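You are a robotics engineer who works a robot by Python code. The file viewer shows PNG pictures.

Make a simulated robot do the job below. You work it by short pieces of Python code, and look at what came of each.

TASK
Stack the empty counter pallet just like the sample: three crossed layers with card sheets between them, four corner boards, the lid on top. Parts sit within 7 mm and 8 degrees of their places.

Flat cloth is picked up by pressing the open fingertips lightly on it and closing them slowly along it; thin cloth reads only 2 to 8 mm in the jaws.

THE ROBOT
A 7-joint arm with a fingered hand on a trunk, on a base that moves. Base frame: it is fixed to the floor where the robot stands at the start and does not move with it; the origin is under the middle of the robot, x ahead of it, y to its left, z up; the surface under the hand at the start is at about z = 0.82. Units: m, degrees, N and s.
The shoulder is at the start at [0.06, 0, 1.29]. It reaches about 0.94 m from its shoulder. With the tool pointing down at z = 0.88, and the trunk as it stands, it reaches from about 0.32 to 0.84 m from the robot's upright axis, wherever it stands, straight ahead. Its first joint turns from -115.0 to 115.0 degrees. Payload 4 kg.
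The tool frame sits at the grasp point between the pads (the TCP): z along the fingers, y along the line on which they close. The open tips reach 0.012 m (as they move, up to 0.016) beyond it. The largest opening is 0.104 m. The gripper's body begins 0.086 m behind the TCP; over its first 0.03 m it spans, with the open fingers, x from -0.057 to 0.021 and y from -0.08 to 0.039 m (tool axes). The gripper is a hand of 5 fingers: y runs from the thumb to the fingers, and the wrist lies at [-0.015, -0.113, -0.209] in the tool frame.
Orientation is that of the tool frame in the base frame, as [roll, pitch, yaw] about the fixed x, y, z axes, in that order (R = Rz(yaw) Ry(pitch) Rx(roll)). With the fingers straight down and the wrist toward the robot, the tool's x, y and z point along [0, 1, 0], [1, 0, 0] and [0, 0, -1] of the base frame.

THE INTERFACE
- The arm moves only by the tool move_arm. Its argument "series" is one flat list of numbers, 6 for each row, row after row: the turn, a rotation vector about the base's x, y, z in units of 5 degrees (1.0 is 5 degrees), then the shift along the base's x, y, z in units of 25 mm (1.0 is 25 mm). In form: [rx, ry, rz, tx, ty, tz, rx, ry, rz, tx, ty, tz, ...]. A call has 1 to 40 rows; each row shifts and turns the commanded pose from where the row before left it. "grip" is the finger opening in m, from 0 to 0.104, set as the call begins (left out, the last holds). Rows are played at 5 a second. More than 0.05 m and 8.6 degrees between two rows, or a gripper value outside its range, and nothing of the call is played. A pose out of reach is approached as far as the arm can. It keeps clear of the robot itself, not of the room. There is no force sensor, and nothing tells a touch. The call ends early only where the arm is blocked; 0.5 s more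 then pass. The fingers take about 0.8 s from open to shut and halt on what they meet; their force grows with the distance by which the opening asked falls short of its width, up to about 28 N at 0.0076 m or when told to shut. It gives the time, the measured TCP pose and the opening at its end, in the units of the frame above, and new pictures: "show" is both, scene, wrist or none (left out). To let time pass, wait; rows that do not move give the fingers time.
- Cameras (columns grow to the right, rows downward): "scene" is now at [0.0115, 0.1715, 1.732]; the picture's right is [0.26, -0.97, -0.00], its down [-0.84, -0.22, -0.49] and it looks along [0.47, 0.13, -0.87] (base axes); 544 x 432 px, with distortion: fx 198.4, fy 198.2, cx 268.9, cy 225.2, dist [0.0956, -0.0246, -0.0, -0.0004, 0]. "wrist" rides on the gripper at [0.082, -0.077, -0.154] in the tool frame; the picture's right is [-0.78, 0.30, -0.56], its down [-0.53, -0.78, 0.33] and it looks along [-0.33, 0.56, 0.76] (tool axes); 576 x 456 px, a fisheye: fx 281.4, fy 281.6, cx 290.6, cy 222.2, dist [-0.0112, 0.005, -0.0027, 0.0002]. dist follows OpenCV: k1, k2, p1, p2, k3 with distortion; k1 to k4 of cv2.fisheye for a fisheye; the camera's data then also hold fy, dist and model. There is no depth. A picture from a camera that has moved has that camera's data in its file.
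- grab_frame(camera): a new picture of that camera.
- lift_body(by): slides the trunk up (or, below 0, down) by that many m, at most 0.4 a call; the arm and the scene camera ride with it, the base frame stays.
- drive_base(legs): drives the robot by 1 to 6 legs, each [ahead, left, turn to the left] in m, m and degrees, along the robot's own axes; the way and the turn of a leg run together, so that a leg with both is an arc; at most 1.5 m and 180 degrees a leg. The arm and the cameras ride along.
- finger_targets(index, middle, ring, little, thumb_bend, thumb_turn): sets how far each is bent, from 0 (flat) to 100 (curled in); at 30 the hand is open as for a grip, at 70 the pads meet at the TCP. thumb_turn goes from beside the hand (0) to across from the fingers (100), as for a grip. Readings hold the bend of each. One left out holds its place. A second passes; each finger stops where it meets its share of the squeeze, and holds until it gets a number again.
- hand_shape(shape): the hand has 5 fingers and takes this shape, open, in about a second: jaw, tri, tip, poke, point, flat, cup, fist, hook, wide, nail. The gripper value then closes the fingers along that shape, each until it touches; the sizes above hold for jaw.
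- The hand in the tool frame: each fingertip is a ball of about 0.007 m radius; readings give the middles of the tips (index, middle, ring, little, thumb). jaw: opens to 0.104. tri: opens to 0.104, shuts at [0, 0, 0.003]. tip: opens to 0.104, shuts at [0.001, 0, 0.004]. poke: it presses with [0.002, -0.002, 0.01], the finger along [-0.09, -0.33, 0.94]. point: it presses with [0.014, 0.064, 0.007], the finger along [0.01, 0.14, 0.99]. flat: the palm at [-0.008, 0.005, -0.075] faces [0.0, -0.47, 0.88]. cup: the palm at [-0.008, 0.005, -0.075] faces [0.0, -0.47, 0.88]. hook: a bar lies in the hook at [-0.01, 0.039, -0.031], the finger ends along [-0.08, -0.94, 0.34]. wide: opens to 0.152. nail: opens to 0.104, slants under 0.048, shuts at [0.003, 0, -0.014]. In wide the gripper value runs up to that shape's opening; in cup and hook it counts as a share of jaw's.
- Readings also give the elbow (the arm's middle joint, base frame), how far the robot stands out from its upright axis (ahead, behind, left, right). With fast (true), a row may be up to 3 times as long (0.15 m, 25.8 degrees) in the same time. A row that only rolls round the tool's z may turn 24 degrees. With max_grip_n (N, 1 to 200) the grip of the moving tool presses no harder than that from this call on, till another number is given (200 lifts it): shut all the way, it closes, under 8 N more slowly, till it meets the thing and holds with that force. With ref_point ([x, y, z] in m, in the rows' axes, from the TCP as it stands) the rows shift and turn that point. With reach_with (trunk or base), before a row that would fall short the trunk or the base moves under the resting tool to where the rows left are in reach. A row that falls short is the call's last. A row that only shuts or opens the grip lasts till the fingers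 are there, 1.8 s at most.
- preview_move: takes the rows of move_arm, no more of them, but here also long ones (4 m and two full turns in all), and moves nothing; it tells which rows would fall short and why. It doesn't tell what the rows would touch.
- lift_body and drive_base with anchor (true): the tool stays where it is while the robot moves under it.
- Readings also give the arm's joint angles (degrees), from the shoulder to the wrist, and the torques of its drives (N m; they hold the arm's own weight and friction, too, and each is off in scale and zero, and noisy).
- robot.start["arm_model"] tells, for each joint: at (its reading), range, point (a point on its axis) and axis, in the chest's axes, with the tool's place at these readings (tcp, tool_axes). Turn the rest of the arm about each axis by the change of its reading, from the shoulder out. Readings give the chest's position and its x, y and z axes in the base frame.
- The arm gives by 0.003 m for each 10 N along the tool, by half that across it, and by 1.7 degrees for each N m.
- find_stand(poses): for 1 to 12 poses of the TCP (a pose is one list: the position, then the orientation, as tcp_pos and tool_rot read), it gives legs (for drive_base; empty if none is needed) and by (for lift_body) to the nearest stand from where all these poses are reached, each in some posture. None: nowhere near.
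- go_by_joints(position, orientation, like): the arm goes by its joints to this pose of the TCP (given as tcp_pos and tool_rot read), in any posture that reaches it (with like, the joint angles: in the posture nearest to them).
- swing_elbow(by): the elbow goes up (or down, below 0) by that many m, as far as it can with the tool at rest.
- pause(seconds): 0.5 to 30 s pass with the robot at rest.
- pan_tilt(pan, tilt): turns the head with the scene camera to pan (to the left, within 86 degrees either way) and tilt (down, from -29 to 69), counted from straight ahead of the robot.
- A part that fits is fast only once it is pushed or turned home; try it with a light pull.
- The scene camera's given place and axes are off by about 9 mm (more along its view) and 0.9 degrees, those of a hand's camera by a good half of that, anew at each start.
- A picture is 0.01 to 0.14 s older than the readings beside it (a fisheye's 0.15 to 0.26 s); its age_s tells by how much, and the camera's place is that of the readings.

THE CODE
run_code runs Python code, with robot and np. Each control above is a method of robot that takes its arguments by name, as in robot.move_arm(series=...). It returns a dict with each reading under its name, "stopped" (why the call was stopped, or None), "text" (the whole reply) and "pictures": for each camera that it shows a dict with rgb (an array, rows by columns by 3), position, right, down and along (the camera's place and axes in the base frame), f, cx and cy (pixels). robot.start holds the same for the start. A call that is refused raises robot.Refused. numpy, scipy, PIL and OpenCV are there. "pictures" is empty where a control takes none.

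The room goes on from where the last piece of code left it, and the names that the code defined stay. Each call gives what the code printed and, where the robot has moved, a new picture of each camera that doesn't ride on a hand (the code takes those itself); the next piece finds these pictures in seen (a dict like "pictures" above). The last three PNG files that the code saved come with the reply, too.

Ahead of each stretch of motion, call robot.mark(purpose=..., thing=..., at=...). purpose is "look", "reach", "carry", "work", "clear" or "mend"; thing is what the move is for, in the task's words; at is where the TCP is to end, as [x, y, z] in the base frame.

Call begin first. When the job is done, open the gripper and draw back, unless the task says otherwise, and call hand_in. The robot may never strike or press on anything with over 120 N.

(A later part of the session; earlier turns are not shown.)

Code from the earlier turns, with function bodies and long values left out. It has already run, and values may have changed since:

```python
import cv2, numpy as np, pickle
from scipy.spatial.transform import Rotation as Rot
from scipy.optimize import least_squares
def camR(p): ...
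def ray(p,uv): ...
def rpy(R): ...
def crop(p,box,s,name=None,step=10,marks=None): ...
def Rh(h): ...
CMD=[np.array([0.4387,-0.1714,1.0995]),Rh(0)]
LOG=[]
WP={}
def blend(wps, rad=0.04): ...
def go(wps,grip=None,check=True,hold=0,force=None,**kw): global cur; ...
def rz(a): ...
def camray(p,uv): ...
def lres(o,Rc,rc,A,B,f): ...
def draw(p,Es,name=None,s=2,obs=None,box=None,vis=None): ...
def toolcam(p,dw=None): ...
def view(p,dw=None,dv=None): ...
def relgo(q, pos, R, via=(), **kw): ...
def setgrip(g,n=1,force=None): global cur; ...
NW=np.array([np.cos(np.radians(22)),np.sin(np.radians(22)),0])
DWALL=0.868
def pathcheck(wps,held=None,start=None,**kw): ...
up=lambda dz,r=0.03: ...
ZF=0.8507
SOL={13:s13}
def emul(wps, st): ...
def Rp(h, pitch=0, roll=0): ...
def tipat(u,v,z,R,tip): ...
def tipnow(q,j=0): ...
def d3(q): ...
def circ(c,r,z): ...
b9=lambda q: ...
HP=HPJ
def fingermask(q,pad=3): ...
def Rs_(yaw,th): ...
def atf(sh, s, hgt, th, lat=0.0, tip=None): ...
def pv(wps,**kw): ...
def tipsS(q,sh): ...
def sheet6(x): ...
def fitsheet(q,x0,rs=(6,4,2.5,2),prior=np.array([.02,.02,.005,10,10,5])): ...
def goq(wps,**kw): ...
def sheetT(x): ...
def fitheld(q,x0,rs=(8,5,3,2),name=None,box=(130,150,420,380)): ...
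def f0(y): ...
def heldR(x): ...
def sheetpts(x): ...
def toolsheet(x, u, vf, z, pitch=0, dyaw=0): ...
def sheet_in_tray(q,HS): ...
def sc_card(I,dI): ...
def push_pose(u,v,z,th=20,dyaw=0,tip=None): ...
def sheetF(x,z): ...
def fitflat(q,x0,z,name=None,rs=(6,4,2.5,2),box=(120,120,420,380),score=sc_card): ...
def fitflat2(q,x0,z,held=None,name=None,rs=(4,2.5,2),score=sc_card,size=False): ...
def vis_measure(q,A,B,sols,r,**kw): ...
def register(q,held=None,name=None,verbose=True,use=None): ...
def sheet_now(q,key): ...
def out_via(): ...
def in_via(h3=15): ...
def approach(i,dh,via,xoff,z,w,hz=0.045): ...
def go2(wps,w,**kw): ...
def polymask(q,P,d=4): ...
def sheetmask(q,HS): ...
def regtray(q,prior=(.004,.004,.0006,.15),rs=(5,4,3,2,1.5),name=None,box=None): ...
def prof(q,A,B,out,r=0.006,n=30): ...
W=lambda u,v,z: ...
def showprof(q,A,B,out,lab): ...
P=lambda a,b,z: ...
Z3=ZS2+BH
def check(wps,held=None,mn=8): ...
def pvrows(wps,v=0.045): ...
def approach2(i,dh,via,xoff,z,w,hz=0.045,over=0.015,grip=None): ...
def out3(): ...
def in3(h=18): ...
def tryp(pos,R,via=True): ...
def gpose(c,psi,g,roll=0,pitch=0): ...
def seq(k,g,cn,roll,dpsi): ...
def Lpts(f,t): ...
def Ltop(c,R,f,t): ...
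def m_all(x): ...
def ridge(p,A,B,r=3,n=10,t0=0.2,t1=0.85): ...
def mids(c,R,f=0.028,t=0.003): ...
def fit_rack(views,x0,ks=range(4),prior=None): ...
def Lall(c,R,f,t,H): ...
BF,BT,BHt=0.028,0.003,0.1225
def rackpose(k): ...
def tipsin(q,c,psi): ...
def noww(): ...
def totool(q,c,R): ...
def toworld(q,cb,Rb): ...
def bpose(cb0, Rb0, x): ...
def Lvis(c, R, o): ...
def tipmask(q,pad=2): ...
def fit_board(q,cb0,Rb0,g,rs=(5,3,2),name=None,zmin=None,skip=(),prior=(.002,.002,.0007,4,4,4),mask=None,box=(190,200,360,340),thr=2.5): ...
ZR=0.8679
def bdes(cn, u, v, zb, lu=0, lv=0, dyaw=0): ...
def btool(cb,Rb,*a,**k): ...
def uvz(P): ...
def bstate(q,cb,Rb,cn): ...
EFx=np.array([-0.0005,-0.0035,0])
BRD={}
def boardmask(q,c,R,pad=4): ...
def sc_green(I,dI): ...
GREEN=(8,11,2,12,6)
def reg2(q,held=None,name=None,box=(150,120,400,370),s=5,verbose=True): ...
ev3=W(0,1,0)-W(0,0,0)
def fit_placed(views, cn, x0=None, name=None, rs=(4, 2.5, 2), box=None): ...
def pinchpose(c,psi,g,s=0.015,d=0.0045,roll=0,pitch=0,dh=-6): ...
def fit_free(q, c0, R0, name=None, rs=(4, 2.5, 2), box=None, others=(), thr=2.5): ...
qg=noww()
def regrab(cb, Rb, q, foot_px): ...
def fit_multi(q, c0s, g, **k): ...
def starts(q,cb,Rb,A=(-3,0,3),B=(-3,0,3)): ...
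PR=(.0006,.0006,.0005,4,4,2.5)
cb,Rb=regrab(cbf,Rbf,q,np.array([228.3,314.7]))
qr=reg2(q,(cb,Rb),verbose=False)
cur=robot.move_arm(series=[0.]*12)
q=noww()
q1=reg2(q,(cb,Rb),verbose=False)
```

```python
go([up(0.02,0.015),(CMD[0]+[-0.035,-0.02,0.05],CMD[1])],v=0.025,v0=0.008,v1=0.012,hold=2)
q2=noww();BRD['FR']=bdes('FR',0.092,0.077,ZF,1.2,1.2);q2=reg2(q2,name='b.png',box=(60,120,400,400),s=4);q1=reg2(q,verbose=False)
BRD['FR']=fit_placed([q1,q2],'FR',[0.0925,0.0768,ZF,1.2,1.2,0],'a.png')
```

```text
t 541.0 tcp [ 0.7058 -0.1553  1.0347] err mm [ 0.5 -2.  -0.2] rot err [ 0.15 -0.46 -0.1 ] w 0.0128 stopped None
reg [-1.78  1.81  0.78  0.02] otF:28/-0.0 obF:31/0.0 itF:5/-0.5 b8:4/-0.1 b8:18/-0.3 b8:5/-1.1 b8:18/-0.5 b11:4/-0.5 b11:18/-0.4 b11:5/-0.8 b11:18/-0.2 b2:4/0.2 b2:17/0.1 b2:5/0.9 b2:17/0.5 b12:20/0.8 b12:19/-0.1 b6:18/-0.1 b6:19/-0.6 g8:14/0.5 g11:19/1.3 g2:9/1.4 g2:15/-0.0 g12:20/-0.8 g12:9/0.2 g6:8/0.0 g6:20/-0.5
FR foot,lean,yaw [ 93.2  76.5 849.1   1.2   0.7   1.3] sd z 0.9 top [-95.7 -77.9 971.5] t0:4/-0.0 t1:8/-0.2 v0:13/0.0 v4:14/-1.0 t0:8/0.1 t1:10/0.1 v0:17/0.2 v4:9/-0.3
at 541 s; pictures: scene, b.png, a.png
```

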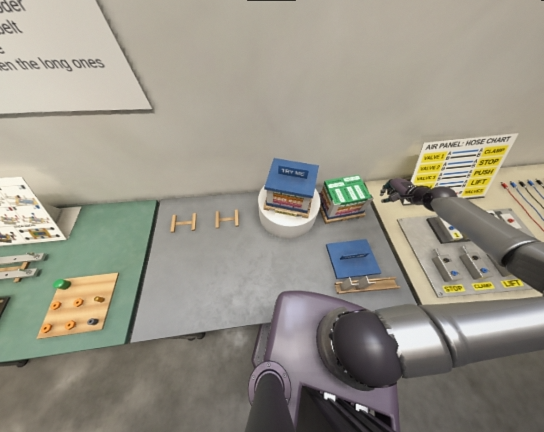

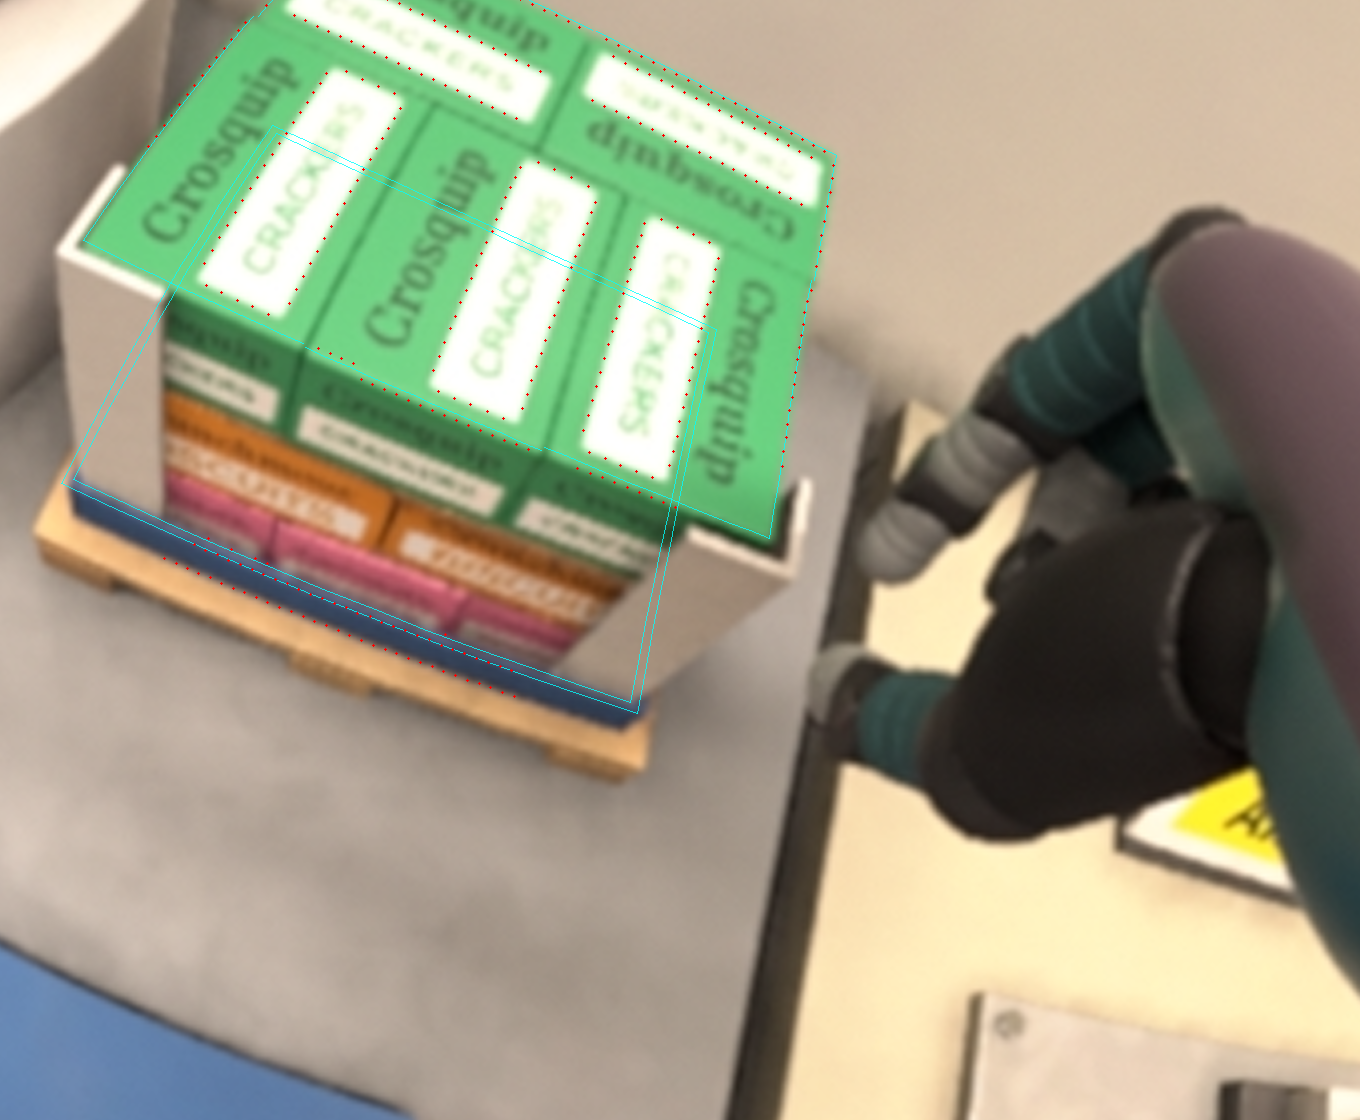

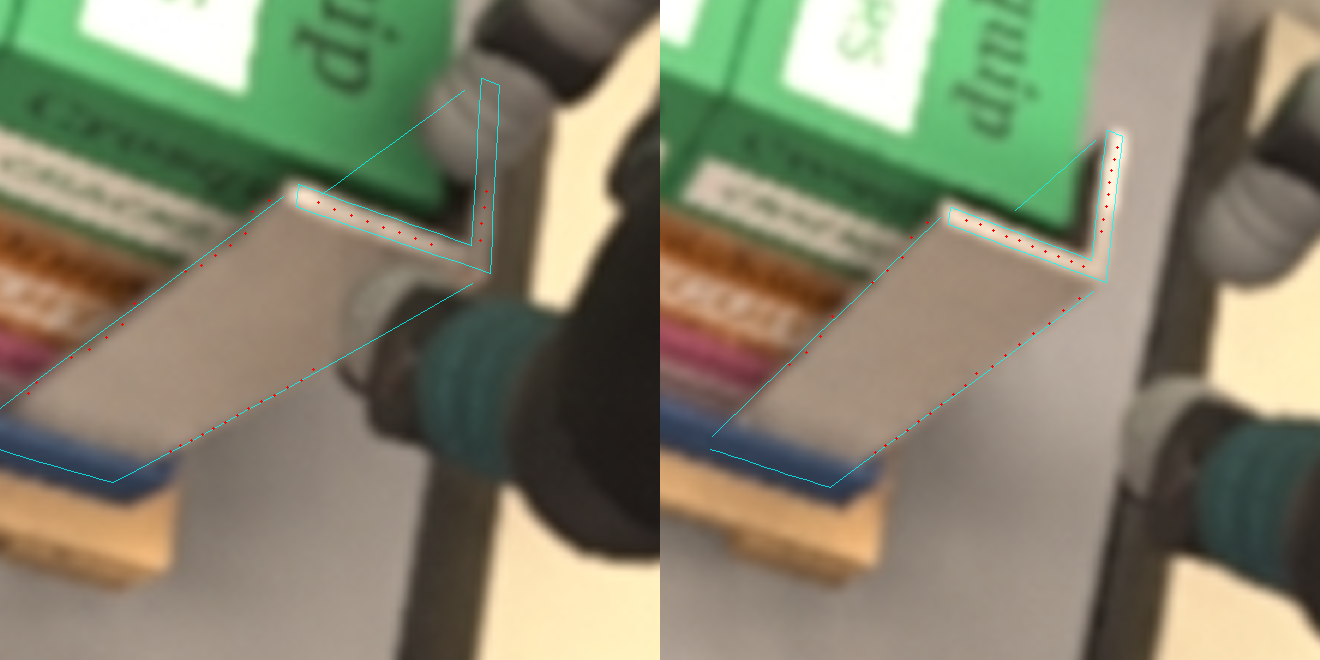

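```python
t=toolcam(qg)
for px in [(360,173),(350,180),(320,205),(307,220),(295,235),(283,245),(275,260)]:
    d=ray(t,np.array(px,float)) if False else None
    r_=camray(t,np.array([px],float))[0]@camR(t);o=t['position']
    print(px,[np.round(o+r_*((x-o[0])/r_[0]),3) for x in (0.003,0.012)])
print([(np.round(h[0],3),h[1]) for h in HP]);print(DWALL,NW)
print('wall v at u=+0.08,-0.08:',[(DWALL-W(u,0,1)@NW)/(ev3@NW) for u in (0.08,-0.08)])
```

```text
(360, 173) [array([ 0.003,  0.055, -0.066]), array([ 0.012,  0.039, -0.077])]
(350, 180) [array([ 0.003,  0.054, -0.057]), array([ 0.012,  0.039, -0.069])]
(320, 205) [array([ 0.003,  0.047, -0.028]), array([ 0.012,  0.032, -0.044])]
(307, 220) [array([ 0.003,  0.038, -0.017]), array([ 0.012,  0.024, -0.034])]
(295, 235) [array([ 0.003,  0.029, -0.006]), array([ 0.012,  0.016, -0.025])]
(283, 245) [array([0.003, 0.024, 0.007]), array([ 0.012,  0.012, -0.013])]
(275, 260) [array([0.003, 0.012, 0.011]), array([ 0.012,  0.001, -0.01 ])]
[(array([-0.054, -0.064,  0.007]), 0.004), (array([-0.054, -0.064, -0.03 ]), 0.004), (array([-0.054, -0.064, -0.07 ]), 0.004), (array([-0.054, -0.064, -0.11 ]), 0.004), (array([-0.054,  0.07 ,  0.007]), 0.004), (array([-0.054,  0.07 , -0.03 ]), 0.004), (array([-0.054,  0.07 , -0.07 ]), 0.004), (array([-0.054,  0.07 , -0.11 ]), 0.004), (array([-0.015, -0.064,  0.007]), 0.004), (array([-0.015, -0.064, -0.03 ]), 0.004), (array([-0.015, -0.064, -0.07 ]), 0.004), (array([-0.015, -0.064, -0.11 ]), 0.004), (array([-0.015,  0.07 ,  0.007]), 0.004), (array([-0.015,  0.07 , -0.03 ]), 0.004), (array([-0.015,  0.07 , -0.07 ]), 0.004), (array([-0.015,  0.07 , -0.11 ]), 0.004), (array([ 0.02 , -0.064,  0.007]), 0.004), (array([ 0.02 , -0.064, -0.03 ]), 0.004), (array([ 0.02 , -0.064, -0.07 ]), 0.004), (array([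 0.02 , -0.064, -0.11 ]), 0.004), (array([0.02 , 0.07 , 0.007]), 0.004), (array([ 0.02,  0.07, -0.03]), 0.004), (array([ 0.02,  0.07, -0.07]), 0.004), (array([ 0.02,  0.07, -0.11]), 0.004), (array([ 0.082, -0.077, -0.154]), 0.03), (array([-0.015, -0.113, -0.209]), 0.05), (array([-0.01, -0.06, -0.15]), 0.05)]
0.868 [0.9272 0.3746 0.    ]
wall v at u=+0.08,-0.08: [np.float64(0.16629094155593024), np.float64(0.1541753830808451)]
at 541 s; pictures: none, as the robot has not moved
```

```python
def seq2(k,g,cn,roll,dpsi,pre=None):
    c,psi=rackpose(k);p0,R0=pinchpose(c,psi,g,roll=roll);cbn,Rbn=R0.T@(c-p0),R0.T@rz(psi)
    p1,R1=btool(cbn,Rbn,cn,0.091,0.076,ZR-0.003,2,3)
    w=[(np.array([0.55,-0.12,1.08]),CMD[1])]+([(p0+[0,0,0.08],pre)] if pre is not None else [])+[(p0+[0,0,0.06],R0),(p0,R0),(p0+[0,0,0.09],R0)]
    for t in (0.33,0.66): w.append((np.r_[(p0+(p1-p0)*t)[:2],1.11],rz(dpsi*t)@R0))
    w+=[(np.r_[p1[:2],1.11],R1),(p1,R1)];return w
for k in (0,1):
    w=seq2(k,'Li','BL',12,-84.7);print('BL',k,emul(w,(0,0,0,0)),pathcheck(w[-1:],start=w[-2]))
for roll in (0,25,40,50):
  for dpsi,pre in ((-174.7,Rh(115)),(185.3,Rh(-70))):
    for st in [(0,0,0,0),(0,0,0,0.1),(0,0,0,-0.1),(0.04,-0.1,0,0),(0.04,-0.1,0,0.1),(0.08,-0.2,0,0)]:
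        o=[emul(seq2(k,'Fi','BR',roll,dpsi,pre),st)[:50] for k in (0,1)]
        if 'ok' in o and (roll>0 or st==(0,0,0,0)): print(roll,dpsi,st,o)
```

```text
BL 0 ok {'boards': 401, 'sign': 310, 'sample': 28, 'ssign': 60, 'pedestal': 47, 'wall': 2}
BL 1 ok {'boards': 401, 'sign': 310, 'sample': 28, 'ssign': 60, 'pedestal': 47, 'wall': 2}
0 -174.7 (0, 0, 0, 0) ['ok', 'ok']
25 -174.7 (0.04, -0.1, 0, 0) ['ok', 'ok']
40 -174.7 (0.08, -0.2, 0, 0) ["row 3, 4, 5 (row 3: the arm would meet the robot's", 'ok']
50 -174.7 (0.08, -0.2, 0, 0) ["row 3, 5, 6 (row 3: the arm would meet the robot's", 'ok']
at 541 s; pictures: scene
```

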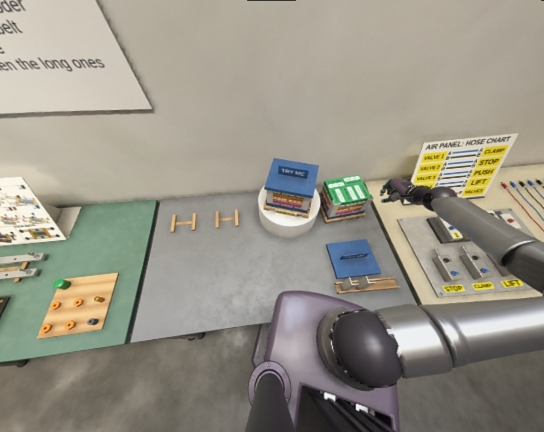

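```python
c,psi=rackpose(0);G='Li';pos,R=pinchpose(c,psi,G,s=0.017,d=0.0045,roll=12);print(pos,np.round(rpy(R),1))
w=[(np.array([0.46,-0.12,1.045]),Rp(75,0,6),0.05),(pos+[0,0,0.06],R,0.03),(pos+[0,0,0.022]-EFx,R)]
check(w,mn=3)
robot.mark(purpose='reach',thing='corner board',at=[float(a) for a in pos])
go(w,grip=0.024,hold=2)
qb=noww();print(tipsin(qb,c,psi));oth=[(rackpose(1)[0],rz(rackpose(1)[1]))]
c2,R2=fit_free(qb,c,rz(psi),'a.png',others=oth)
```

```text
[ 0.3464 -0.0748  0.9467] [-178.7  -11.9 -165.4]
path {'boards': 10, 'sign': 95, 'sample': 176, 'ssign': 245, 'pedestal': 174, 'wall': 196}
t 545.0 tcp [ 0.3465 -0.0759  0.9681] err mm [-0.4 -4.6 -0.6] rot err [ 0.55  0.11 -0.3 ] w 0.0225 stopped None
[[-17.4  18.2  16.3]
 [ 21.2  15.3  17.6]]
shift [-0.97  0.5   0.26] 0t0:10/-0.0 0t1:9/-0.1 0v0:11/-0.1 0v2:7/0.5 0v4:4/0.5 1t0:10/-0.2 1t1:10/0.1 1v0:4/-0.3 1v1:5/-0.1 1v4:9/1.1
at 545 s; pictures: scene, a.png
```

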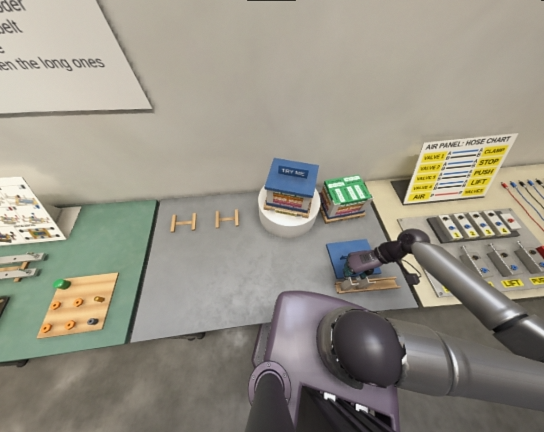

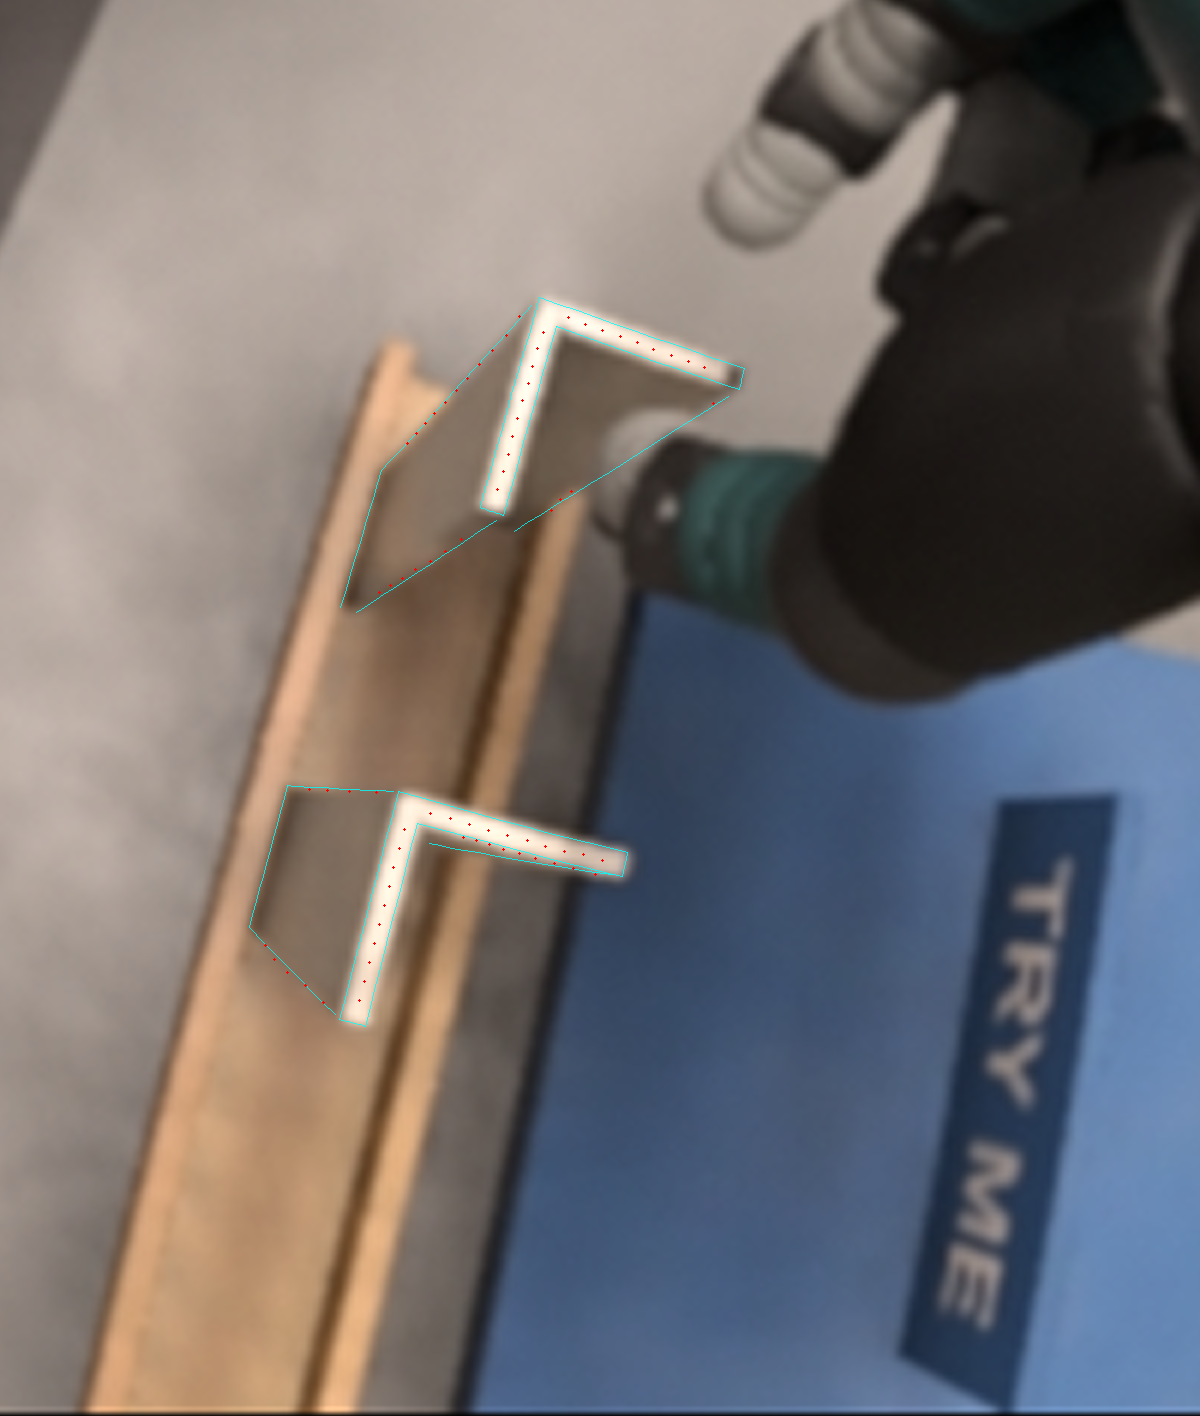

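```python
c=c2;pos,R=pinchpose(c,psi,G,s=0.0168,d=0.0042,roll=12)
relgo(qb,pos,R,via=[(pos+[0,0,0.014],R,0.004)],v=0.01,v0=0.006,v1=0.004,hold=2)
q=noww();c2,R2=fit_free(q,c,rz(psi),'a.png',others=oth);print(tipsin(q,c2,psi))
```

```text
t 546.1 tcp [ 0.3454 -0.0734  0.9476] err mm [-0.8 -4.5  0.3] rot err [ 0.57  0.1  -0.11] w 0.0225 stopped None
shift [-0.17  0.08  0.03] 0t0:10/-0.2 0t1:9/0.9 0v0:12/-0.5 0v2:7/0.0 0v4:4/-0.0 1t0:10/0.7 1t1:10/-0.3 1v0:5/0.1 1v1:7/-0.1 1v4:10/0.4
[[-18.8  19.5  -4.8]
 [ 19.8  17.   -3.2]]
at 546 s; pictures: scene, a.png
```

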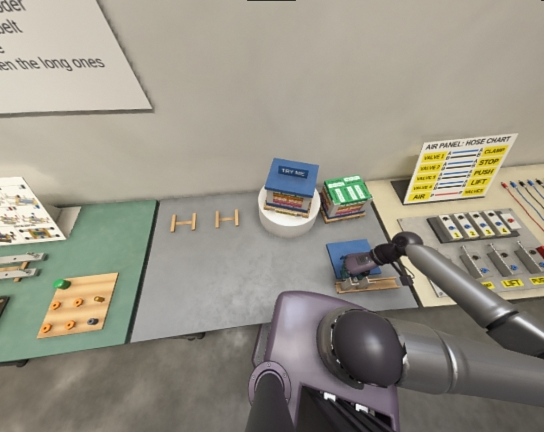

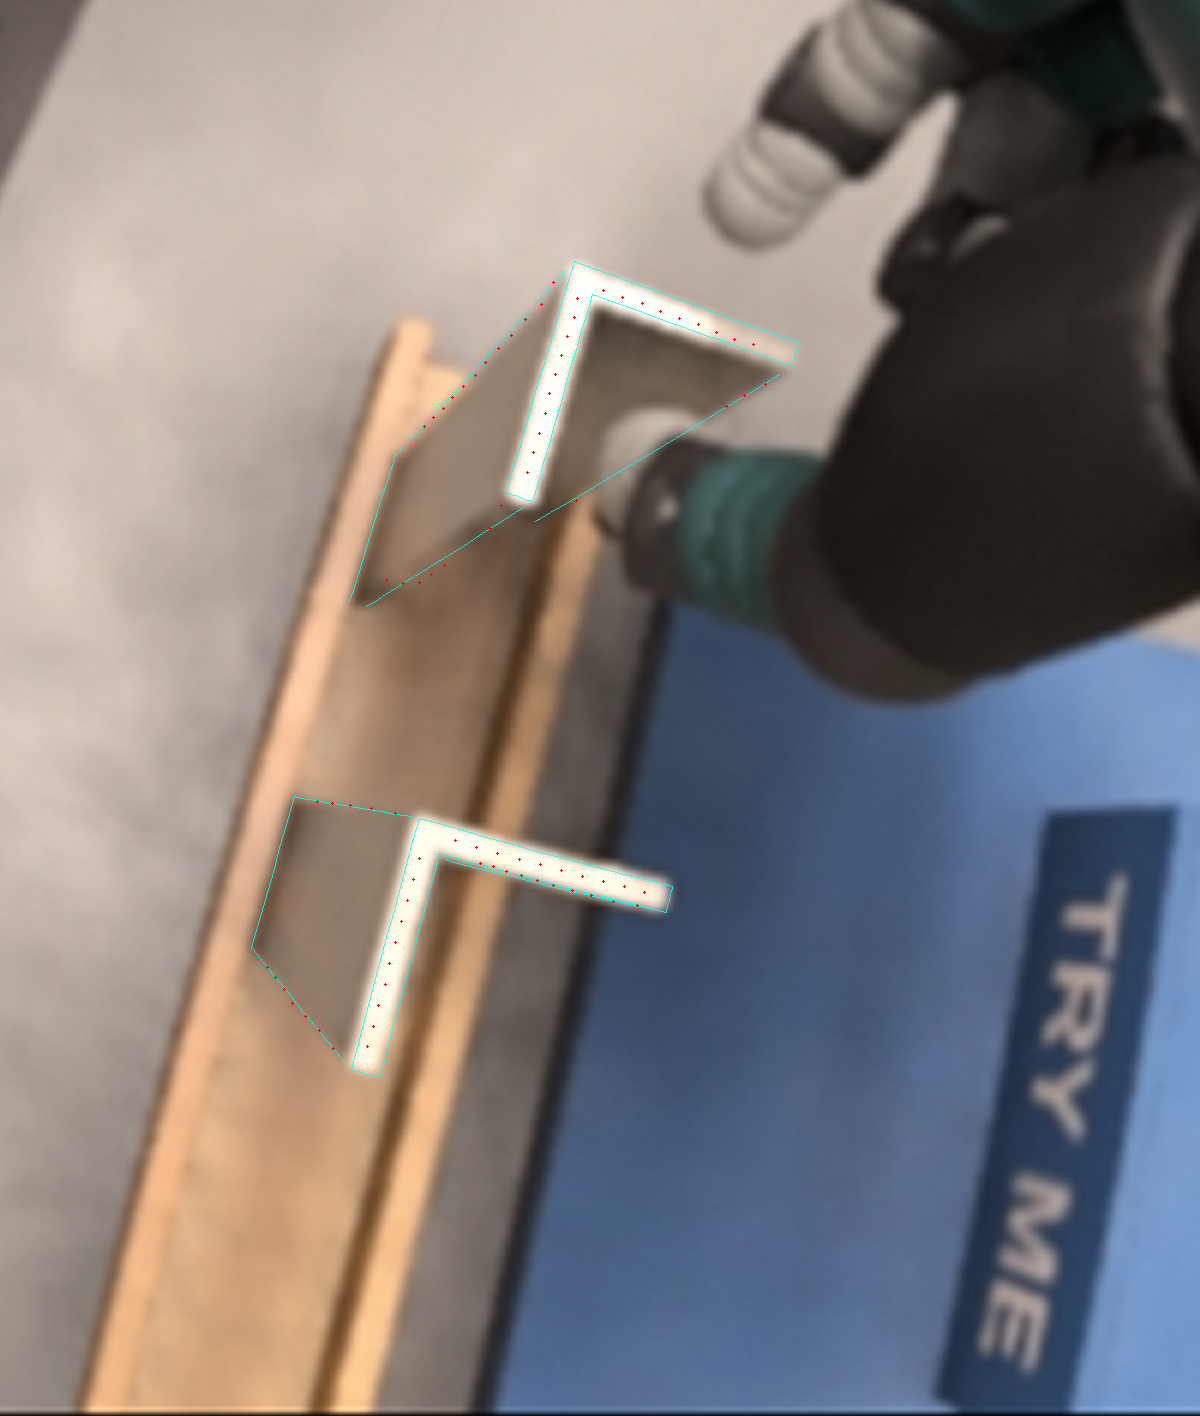

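```python
def fit_z(q,ks,name=None):
    p=dict(q);p['mask']=tipmask(q);x=np.zeros(4)
    mod=lambda x:[e for k in ks for e in mids(rackpose(k)[0]+x[:3],rz(rackpose(k)[1]+x[3]))]
    for r in (3,2):
        obs=[(j,ridge(p,*e,r=r,t0=0.2,t1=0.85)) for j,e in enumerate(mod(x))];obs=[(j,camray(p,o[:,:2])) for j,o in obs if len(o)>2]
        f=lambda y:np.concatenate([lres(p['position'],camR(p),rc,*mod(y)[j],p['f']) for j,rc in obs]+[y/[.02,.02,.02,5]])
        x=least_squares(f,x,x_scale=[.001,.001,.001,1]).x
    print(np.round(x*[1e3,1e3,1e3,1],2),np.round(np.std(f(x)),2));return x
x=fit_z(qb,(0,1));x=fit_z(q,(0,1));print(tipsin(q,rackpose(0)[0]+x[:3],psi))
for k in ('w177','w178'):
    p=view(WP[k]);p['open']=False;p.pop('mask',None);fit_z(p,(0,1));fit_z(p,(1,2))
```

```text
[-0.84  0.54  0.31 -0.08] 0.09
[-0.73  0.12 -0.08  0.  ] 0.11
[[-19.4  19.3  -4.8]
 [ 19.2  16.7  -3.1]]
[ 0.02  0.04 -0.06 -0.01] 0.03
[ 0.    0.01 -0.02 -0.01] 0.04
[ 0.9   0.11 -0.59  0.1 ] 0.05
[ 0.81 -0.   -0.31 -0.04] 0.1
at 546 s; pictures: none, as the robot has not moved
```

```python
c=rackpose(0)[0]+np.array([-0.00073,0.00012,0])
setgrip(0.0,n=1,force=6);qg=noww();print(tipsin(qg,c,psi))
robot.mark(purpose='carry',thing='corner board',at=[float(a) for a in W(0.076,0.075,0.985)])
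go([up(0.05,0.02),(CMD[0]+[0.05,0,0.095],CMD[1])],v=0.02,v0=0.005,v1=0.008,hold=3)
q=noww();print(q['tips'][[0,4]])
cb,Rb=totool(qg,c,rz(psi))
cb,Rb=fit_multi(q,starts(q,cb,Rb,(-1,1),(-8,-5,-2,1)),G,rs=(4,2.5),prior=(.002,.002,.0007,4,4,5))
cb,Rb=fit_board(q,cb,Rb,G,name='a.png',rs=(2.5,2),box=(210,210,380,350));print(np.round(Rot.from_matrix(rz(psi).T@q['tR']@Rb).as_rotvec(degrees=True),2))
```

```text
t 547.6 tcp [ 0.3459 -0.0727  0.9476] err mm [-0.3 -3.8  0.3] rot err [ 0.57  0.1  -0.11] w 0.0 stopped None
[69.0, 95.0, 97.0, 98.0, 70.0, 100.0] [[0.0022, 0.0029, 0.0045], [-0.009, -0.0039, -0.0505], [-0.025, -0.0067, -0.0593], [-0.0361, -0.008, -0.0637], [-0.0005, -0.0101, 0.0024]]
[[-4.3 16.3 -5.2]
 [ 8.9 18.1 -3.4]]
t 549.8 tcp [ 0.395  -0.0738  1.044 ] err mm [-1.2 -4.9  1.7] rot err [ 0.57  0.1  -0.11] w 0.0 stopped None
[[ 0.0022  0.0029  0.0045]
 [-0.0005 -0.0101  0.0024]]
fit [-0.07  0.03  0.12  0.09  0.1  -0.11] pinch at [ 2.1 16.9 -3.5] t0:10/0.1 t1:3/-0.1 v0:14/-0.4 b0:8/0.0 v2:10/-0.0 v4:9/0.1
[-0.    0.28  2.26]
at 550 s; pictures: scene, a.png
```

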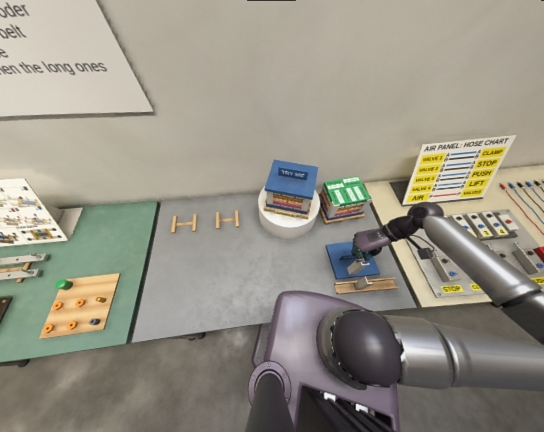

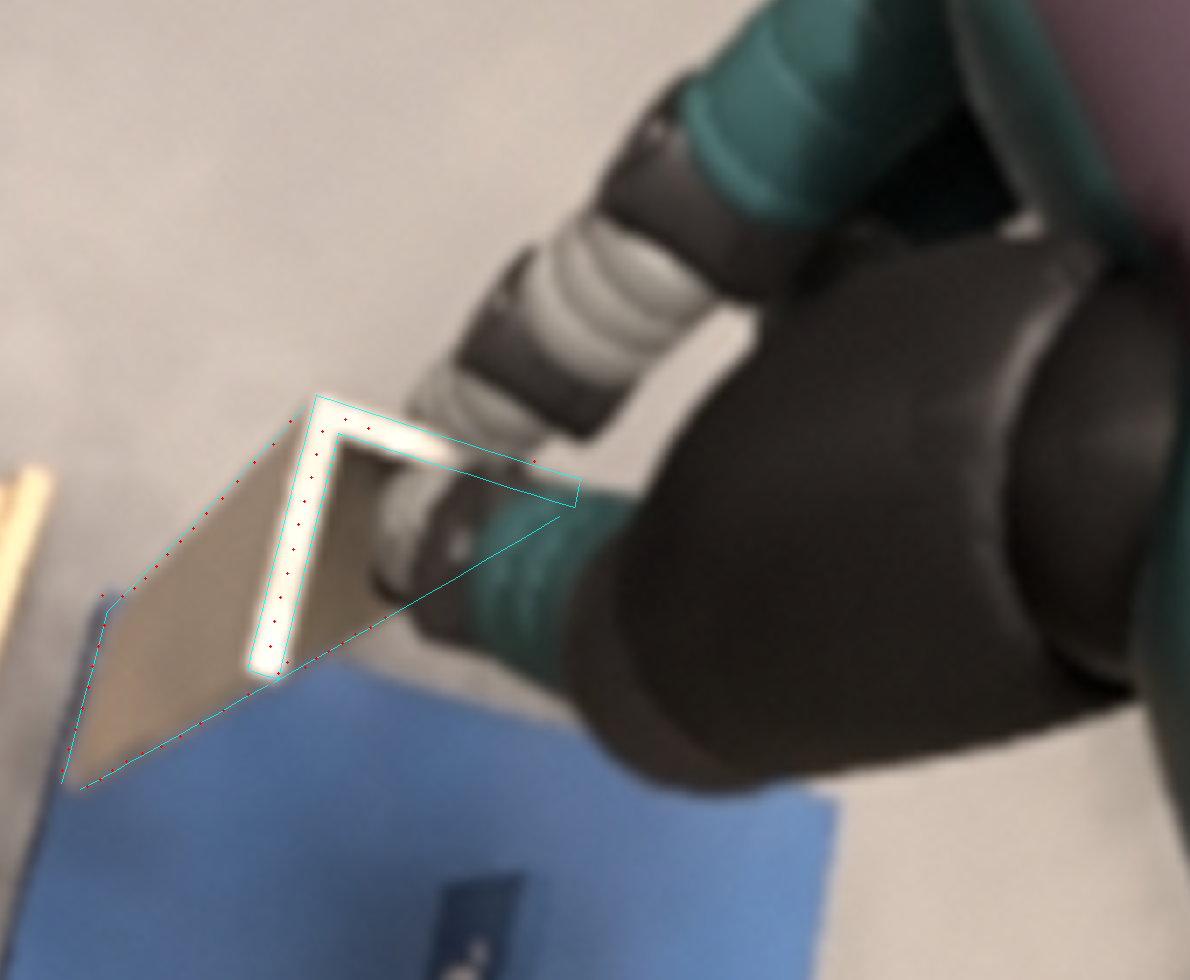

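```python
p1,R1=btool(cb,Rb,'BL',0.0913+0.008,0.0767+0.008,Z3+0.012,1,1.5);print(p1,np.round(rpy(R1),1))
def slerpR(A,B,t): return A@Rot.from_rotvec(t*Rot.from_matrix(A.T@B).as_rotvec()).as_matrix()
w=[(np.array([0.58,-0.04,1.125]),slerpR(CMD[1],R1,0.65),0.06),(p1-EFx+[-0.02,-0.012,0.014],R1,0.015),(p1-EFx,R1)]
d=blend([tuple(CMD)]+w);foot=np.array([p+R@(cb-Rb[:,2]*BHt) for p,R in d]);U=uvz(foot);print('min foot z over the stack',U[(abs(U[:,0])<0.13)&(U[:,1]>-0.11),2].min())
print(pathcheck(w))
go(w,v=0.035,v0=0.01,v1=0.006,acc=0.008,hold=3)
q=noww();cb,Rb=fit_board(q,cb,Rb,G,name='a.png',rs=(3,2),box=(210,210,380,350));qr=reg2(q,(cb,Rb),'b.png',box=(100,150,450,450),s=4);bstate(qr,cb,Rb,'BL');
```

```text
[0.8194 0.0832 1.1081] [-177.2  -10.7  107.9]
min foot z over the stack 0.9857999999999998
{'boards': 90, 'sign': 139, 'sample': 34, 'ssign': 107, 'pedestal': 148, 'wall': -4}
t 555.2 tcp [0.8205 0.0833 1.107 ] err mm [ 0.6 -3.4 -1.1] rot err [ 0.19 -0.43 -0.05] w 0.0 stopped None
fit [ 0.48  0.36  0.13 -0.19 -1.01 -0.47] pinch at [ 1.7 16.3 -3.5] t0:5/0.0 v0:14/-0.1 b0:8/0.1 v2:11/0.0 v4:9/0.1
reg [-0.96  2.86  1.13 -0.11] obL:24/-0.6 itL:22/-1.0 b8:4/-0.0 b8:19/0.1 b8:4/-0.2 b8:19/-0.1 b11:3/-0.3 b11:8/0.3 b11:3/0.0 b11:18/-0.3 b2:3/0.2 b2:6/0.4 b2:8/-0.3 b12:4/-0.1 b12:20/0.1 b12:3/-0.1 b12:20/-0.2 b6:3/-0.2 b6:15/-0.2 b6:3/0.1 b6:16/-0.1 g8:13/0.3 g8:8/0.4 g11:13/0.2 g2:11/-0.1 g12:19/0.0 g12:11/0.2 g6:10/-0.2 g6:17/0.1
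foot [ 98.3  87.7 985.4] ends [ 98.6  59.8 986.5] [ 70.3  87.4 985.8] top [ 100.    92.4 1107.8] dyaw -0.7 tips z [1103.7 1105.5]
at 555 s; pictures: scene, a.png, b.png
```

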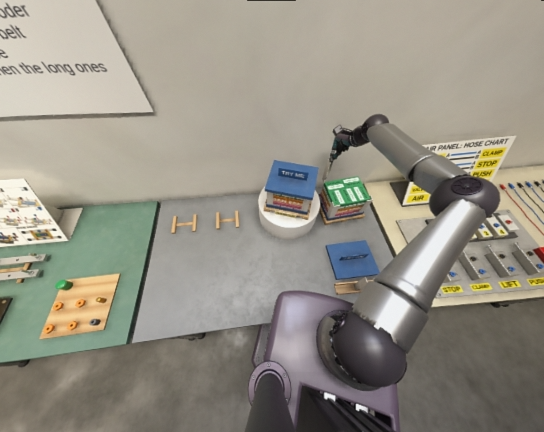

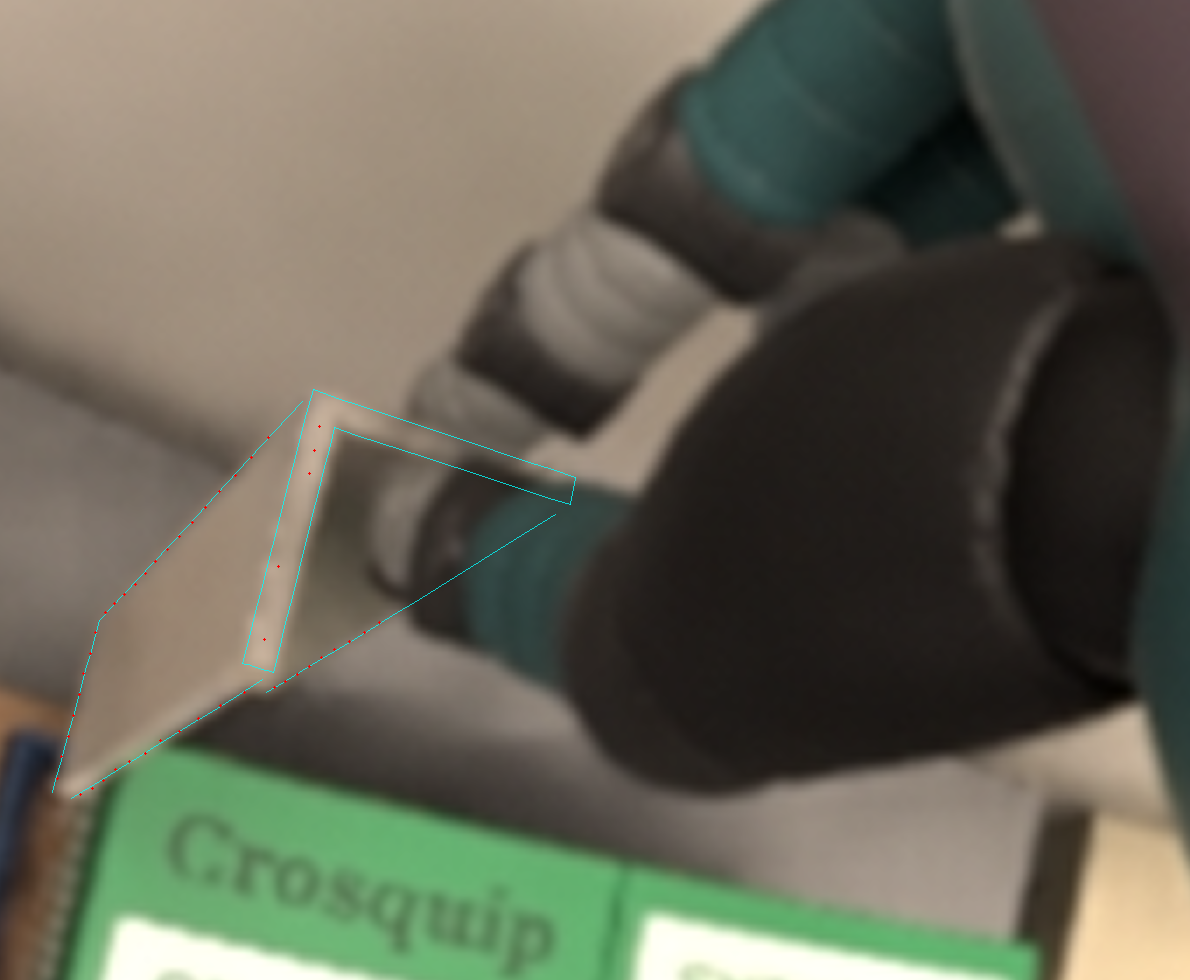

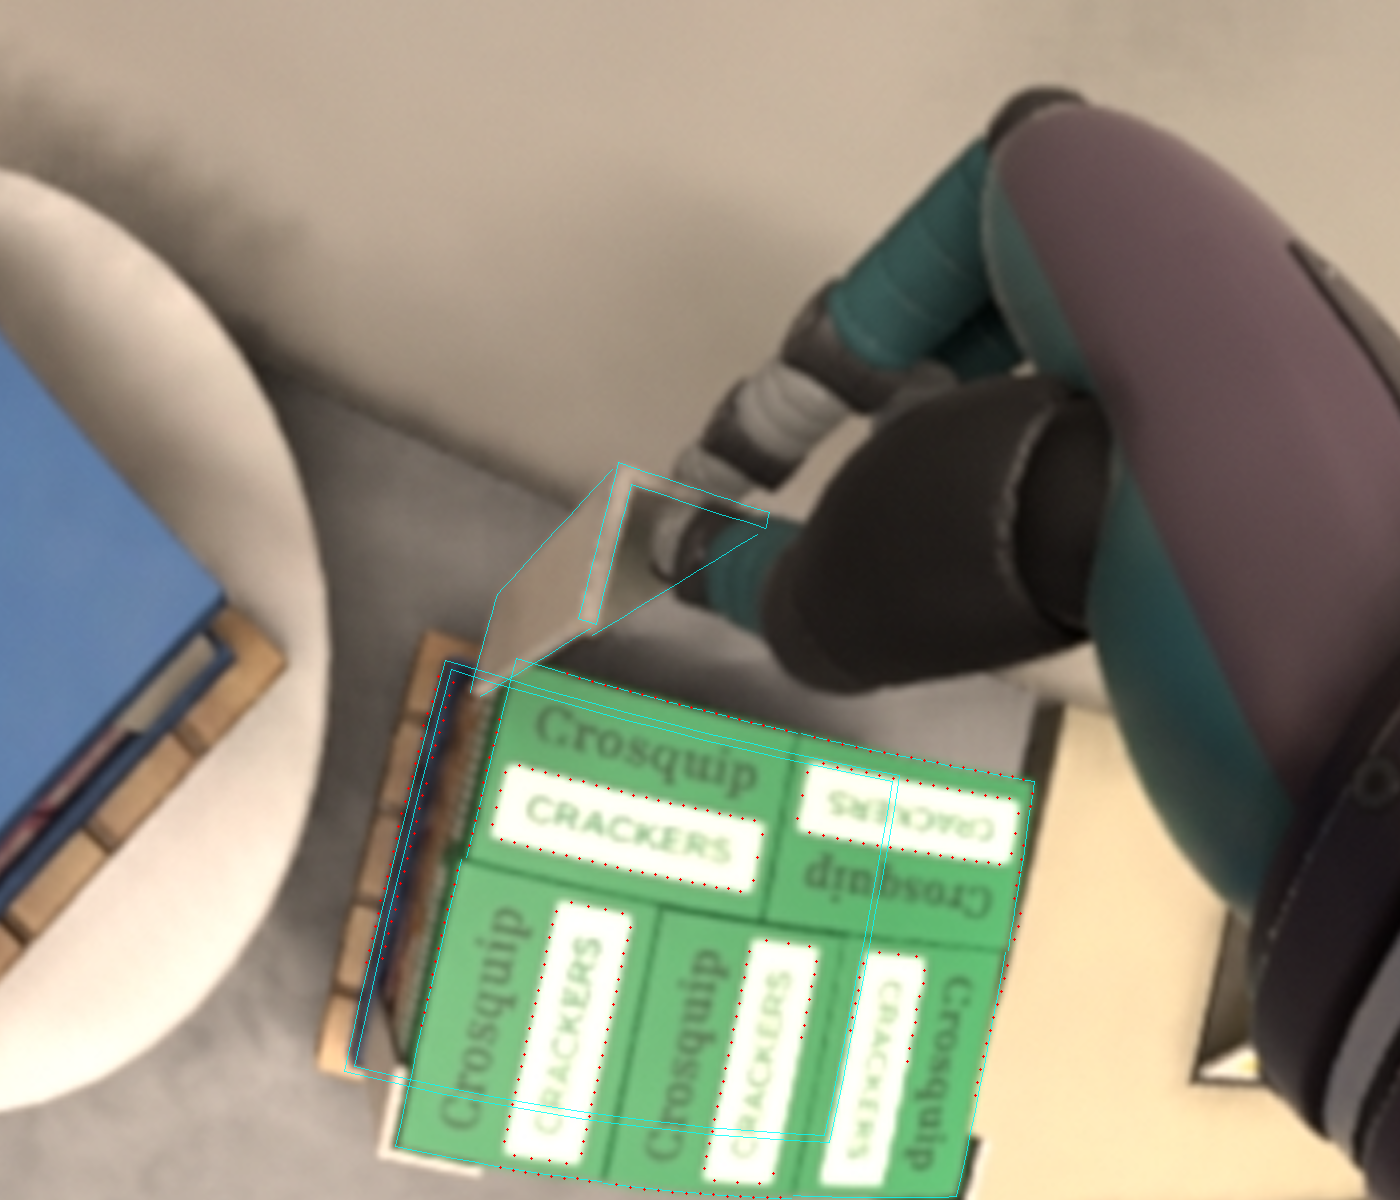

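```python
for i in GREEN: s_=SOL[i];SOL[i]=(s_[0]+0.0013,s_[1]-0.0018)+tuple(s_[2:])
qr=reg2(q,(cb,Rb));bstate(qr,cb,Rb,'BL')
pa,Ra=btool(cb,Rb,'BL',0.0985,0.0845,ZR+0.008,1.5,2)
pb,Rb_=btool(cb,Rb,'BL',0.0965,0.0735,ZR+0.006,2.5,4)
print(pathcheck([(pa,Ra),(pb,Rb_)]))
relgo(qr,pb,Rb_,via=[(pa,Ra,0.004)],v=0.018,v0=0.008,v1=0.002,acc=0.003,hold=3)
q=noww();qr=reg2(q,(cb,Rb),'b.png',box=(190,210,340,360),s=8);bstate(qr,cb,Rb,'BL');cbf,Rbf=cb,Rb
cb,Rb=fit_multi(q,starts(q,cb,Rb,(0,),(-2,0,2,4)),G,rs=(2.5,2),prior=PR)
cb,Rb=fit_board(q,cb,Rb,G,name='a.png',rs=(2,1.5),box=(210,210,380,350),prior=PR);bstate(qr,cb,Rb,'BL');
```

```text
reg [ 0.03  1.06  0.76 -0.12] obL:24/0.1 itL:23/-0.4 b8:4/-0.1 b8:19/-0.1 b8:4/-0.1 b8:19/0.1 b11:3/-0.3 b11:7/0.1 b11:3/0.1 b11:18/-0.2 b2:3/0.2 b2:6/0.4 b2:8/-0.2 b12:4/-0.3 b12:20/0.1 b12:3/0.0 b12:20/-0.2 b6:3/-0.1 b6:15/-0.1 b6:3/0.1 b6:16/-0.1 g8:13/0.1 g8:8/0.3 g11:13/0.1 g2:11/-0.1 g12:19/-0.0 g12:11/-0.0 g6:10/-0.2 g6:17/0.0
foot [ 99.3  86.  985.1] ends [ 99.6  58.  986.1] [ 71.3  85.7 985.5] top [ 101.    90.6 1107.5] dyaw -0.7 tips z [1103.3 1105.2]
{'boards': 400, 'sign': 310, 'sample': 27, 'ssign': 53, 'pedestal': 45, 'wall': -4}
t 557.8 tcp [0.8119 0.0796 0.9958] err mm [-0.2 -4.2 -1.4] rot err [-0.01 -0.41 -0.23] w 0.0 stopped None
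reg [-0.6   0.67  1.23 -0.07] otL:23/0.0 obL:24/0.0 itL:22/-0.1 b8:6/0.0 b8:21/-0.1 b8:22/0.1 b11:4/-0.5 b11:9/0.1 b11:9/-0.3 b2:3/0.3 b2:10/0.6 b2:12/0.1 b12:7/-0.6 b12:28/0.2 b12:6/0.2 b12:27/-0.3 b6:6/-0.2 b6:6/-0.0 b6:11/-0.1 g8:18/0.2 g2:13/-0.9 g12:16/-0.2 g6:3/0.1
foot [ 96.   73.  873.8] ends [ 96.1  45.1 875.8] [ 68.   73.  875.1] top [101.7  81.5 995.9] dyaw -0.2 tips z [992.3 994.4]
fit [ 0.01  0.07 -0.04 -0.01 -0.03 -0.01] pinch at [ 1.4 15.8 -3.5] t0:4/-0.0 v0:13/0.0 b0:8/-0.0 v2:10/-0.0 v4:4/0.0
foot [ 96.2  74.9 873.8] ends [ 96.4  47.  875.4] [ 68.2  74.8 875. ] top [101.3  81.8 996. ] dyaw -0.5 tips z [992.3 994.4]
at 558 s; pictures: scene, b.png, a.png
```

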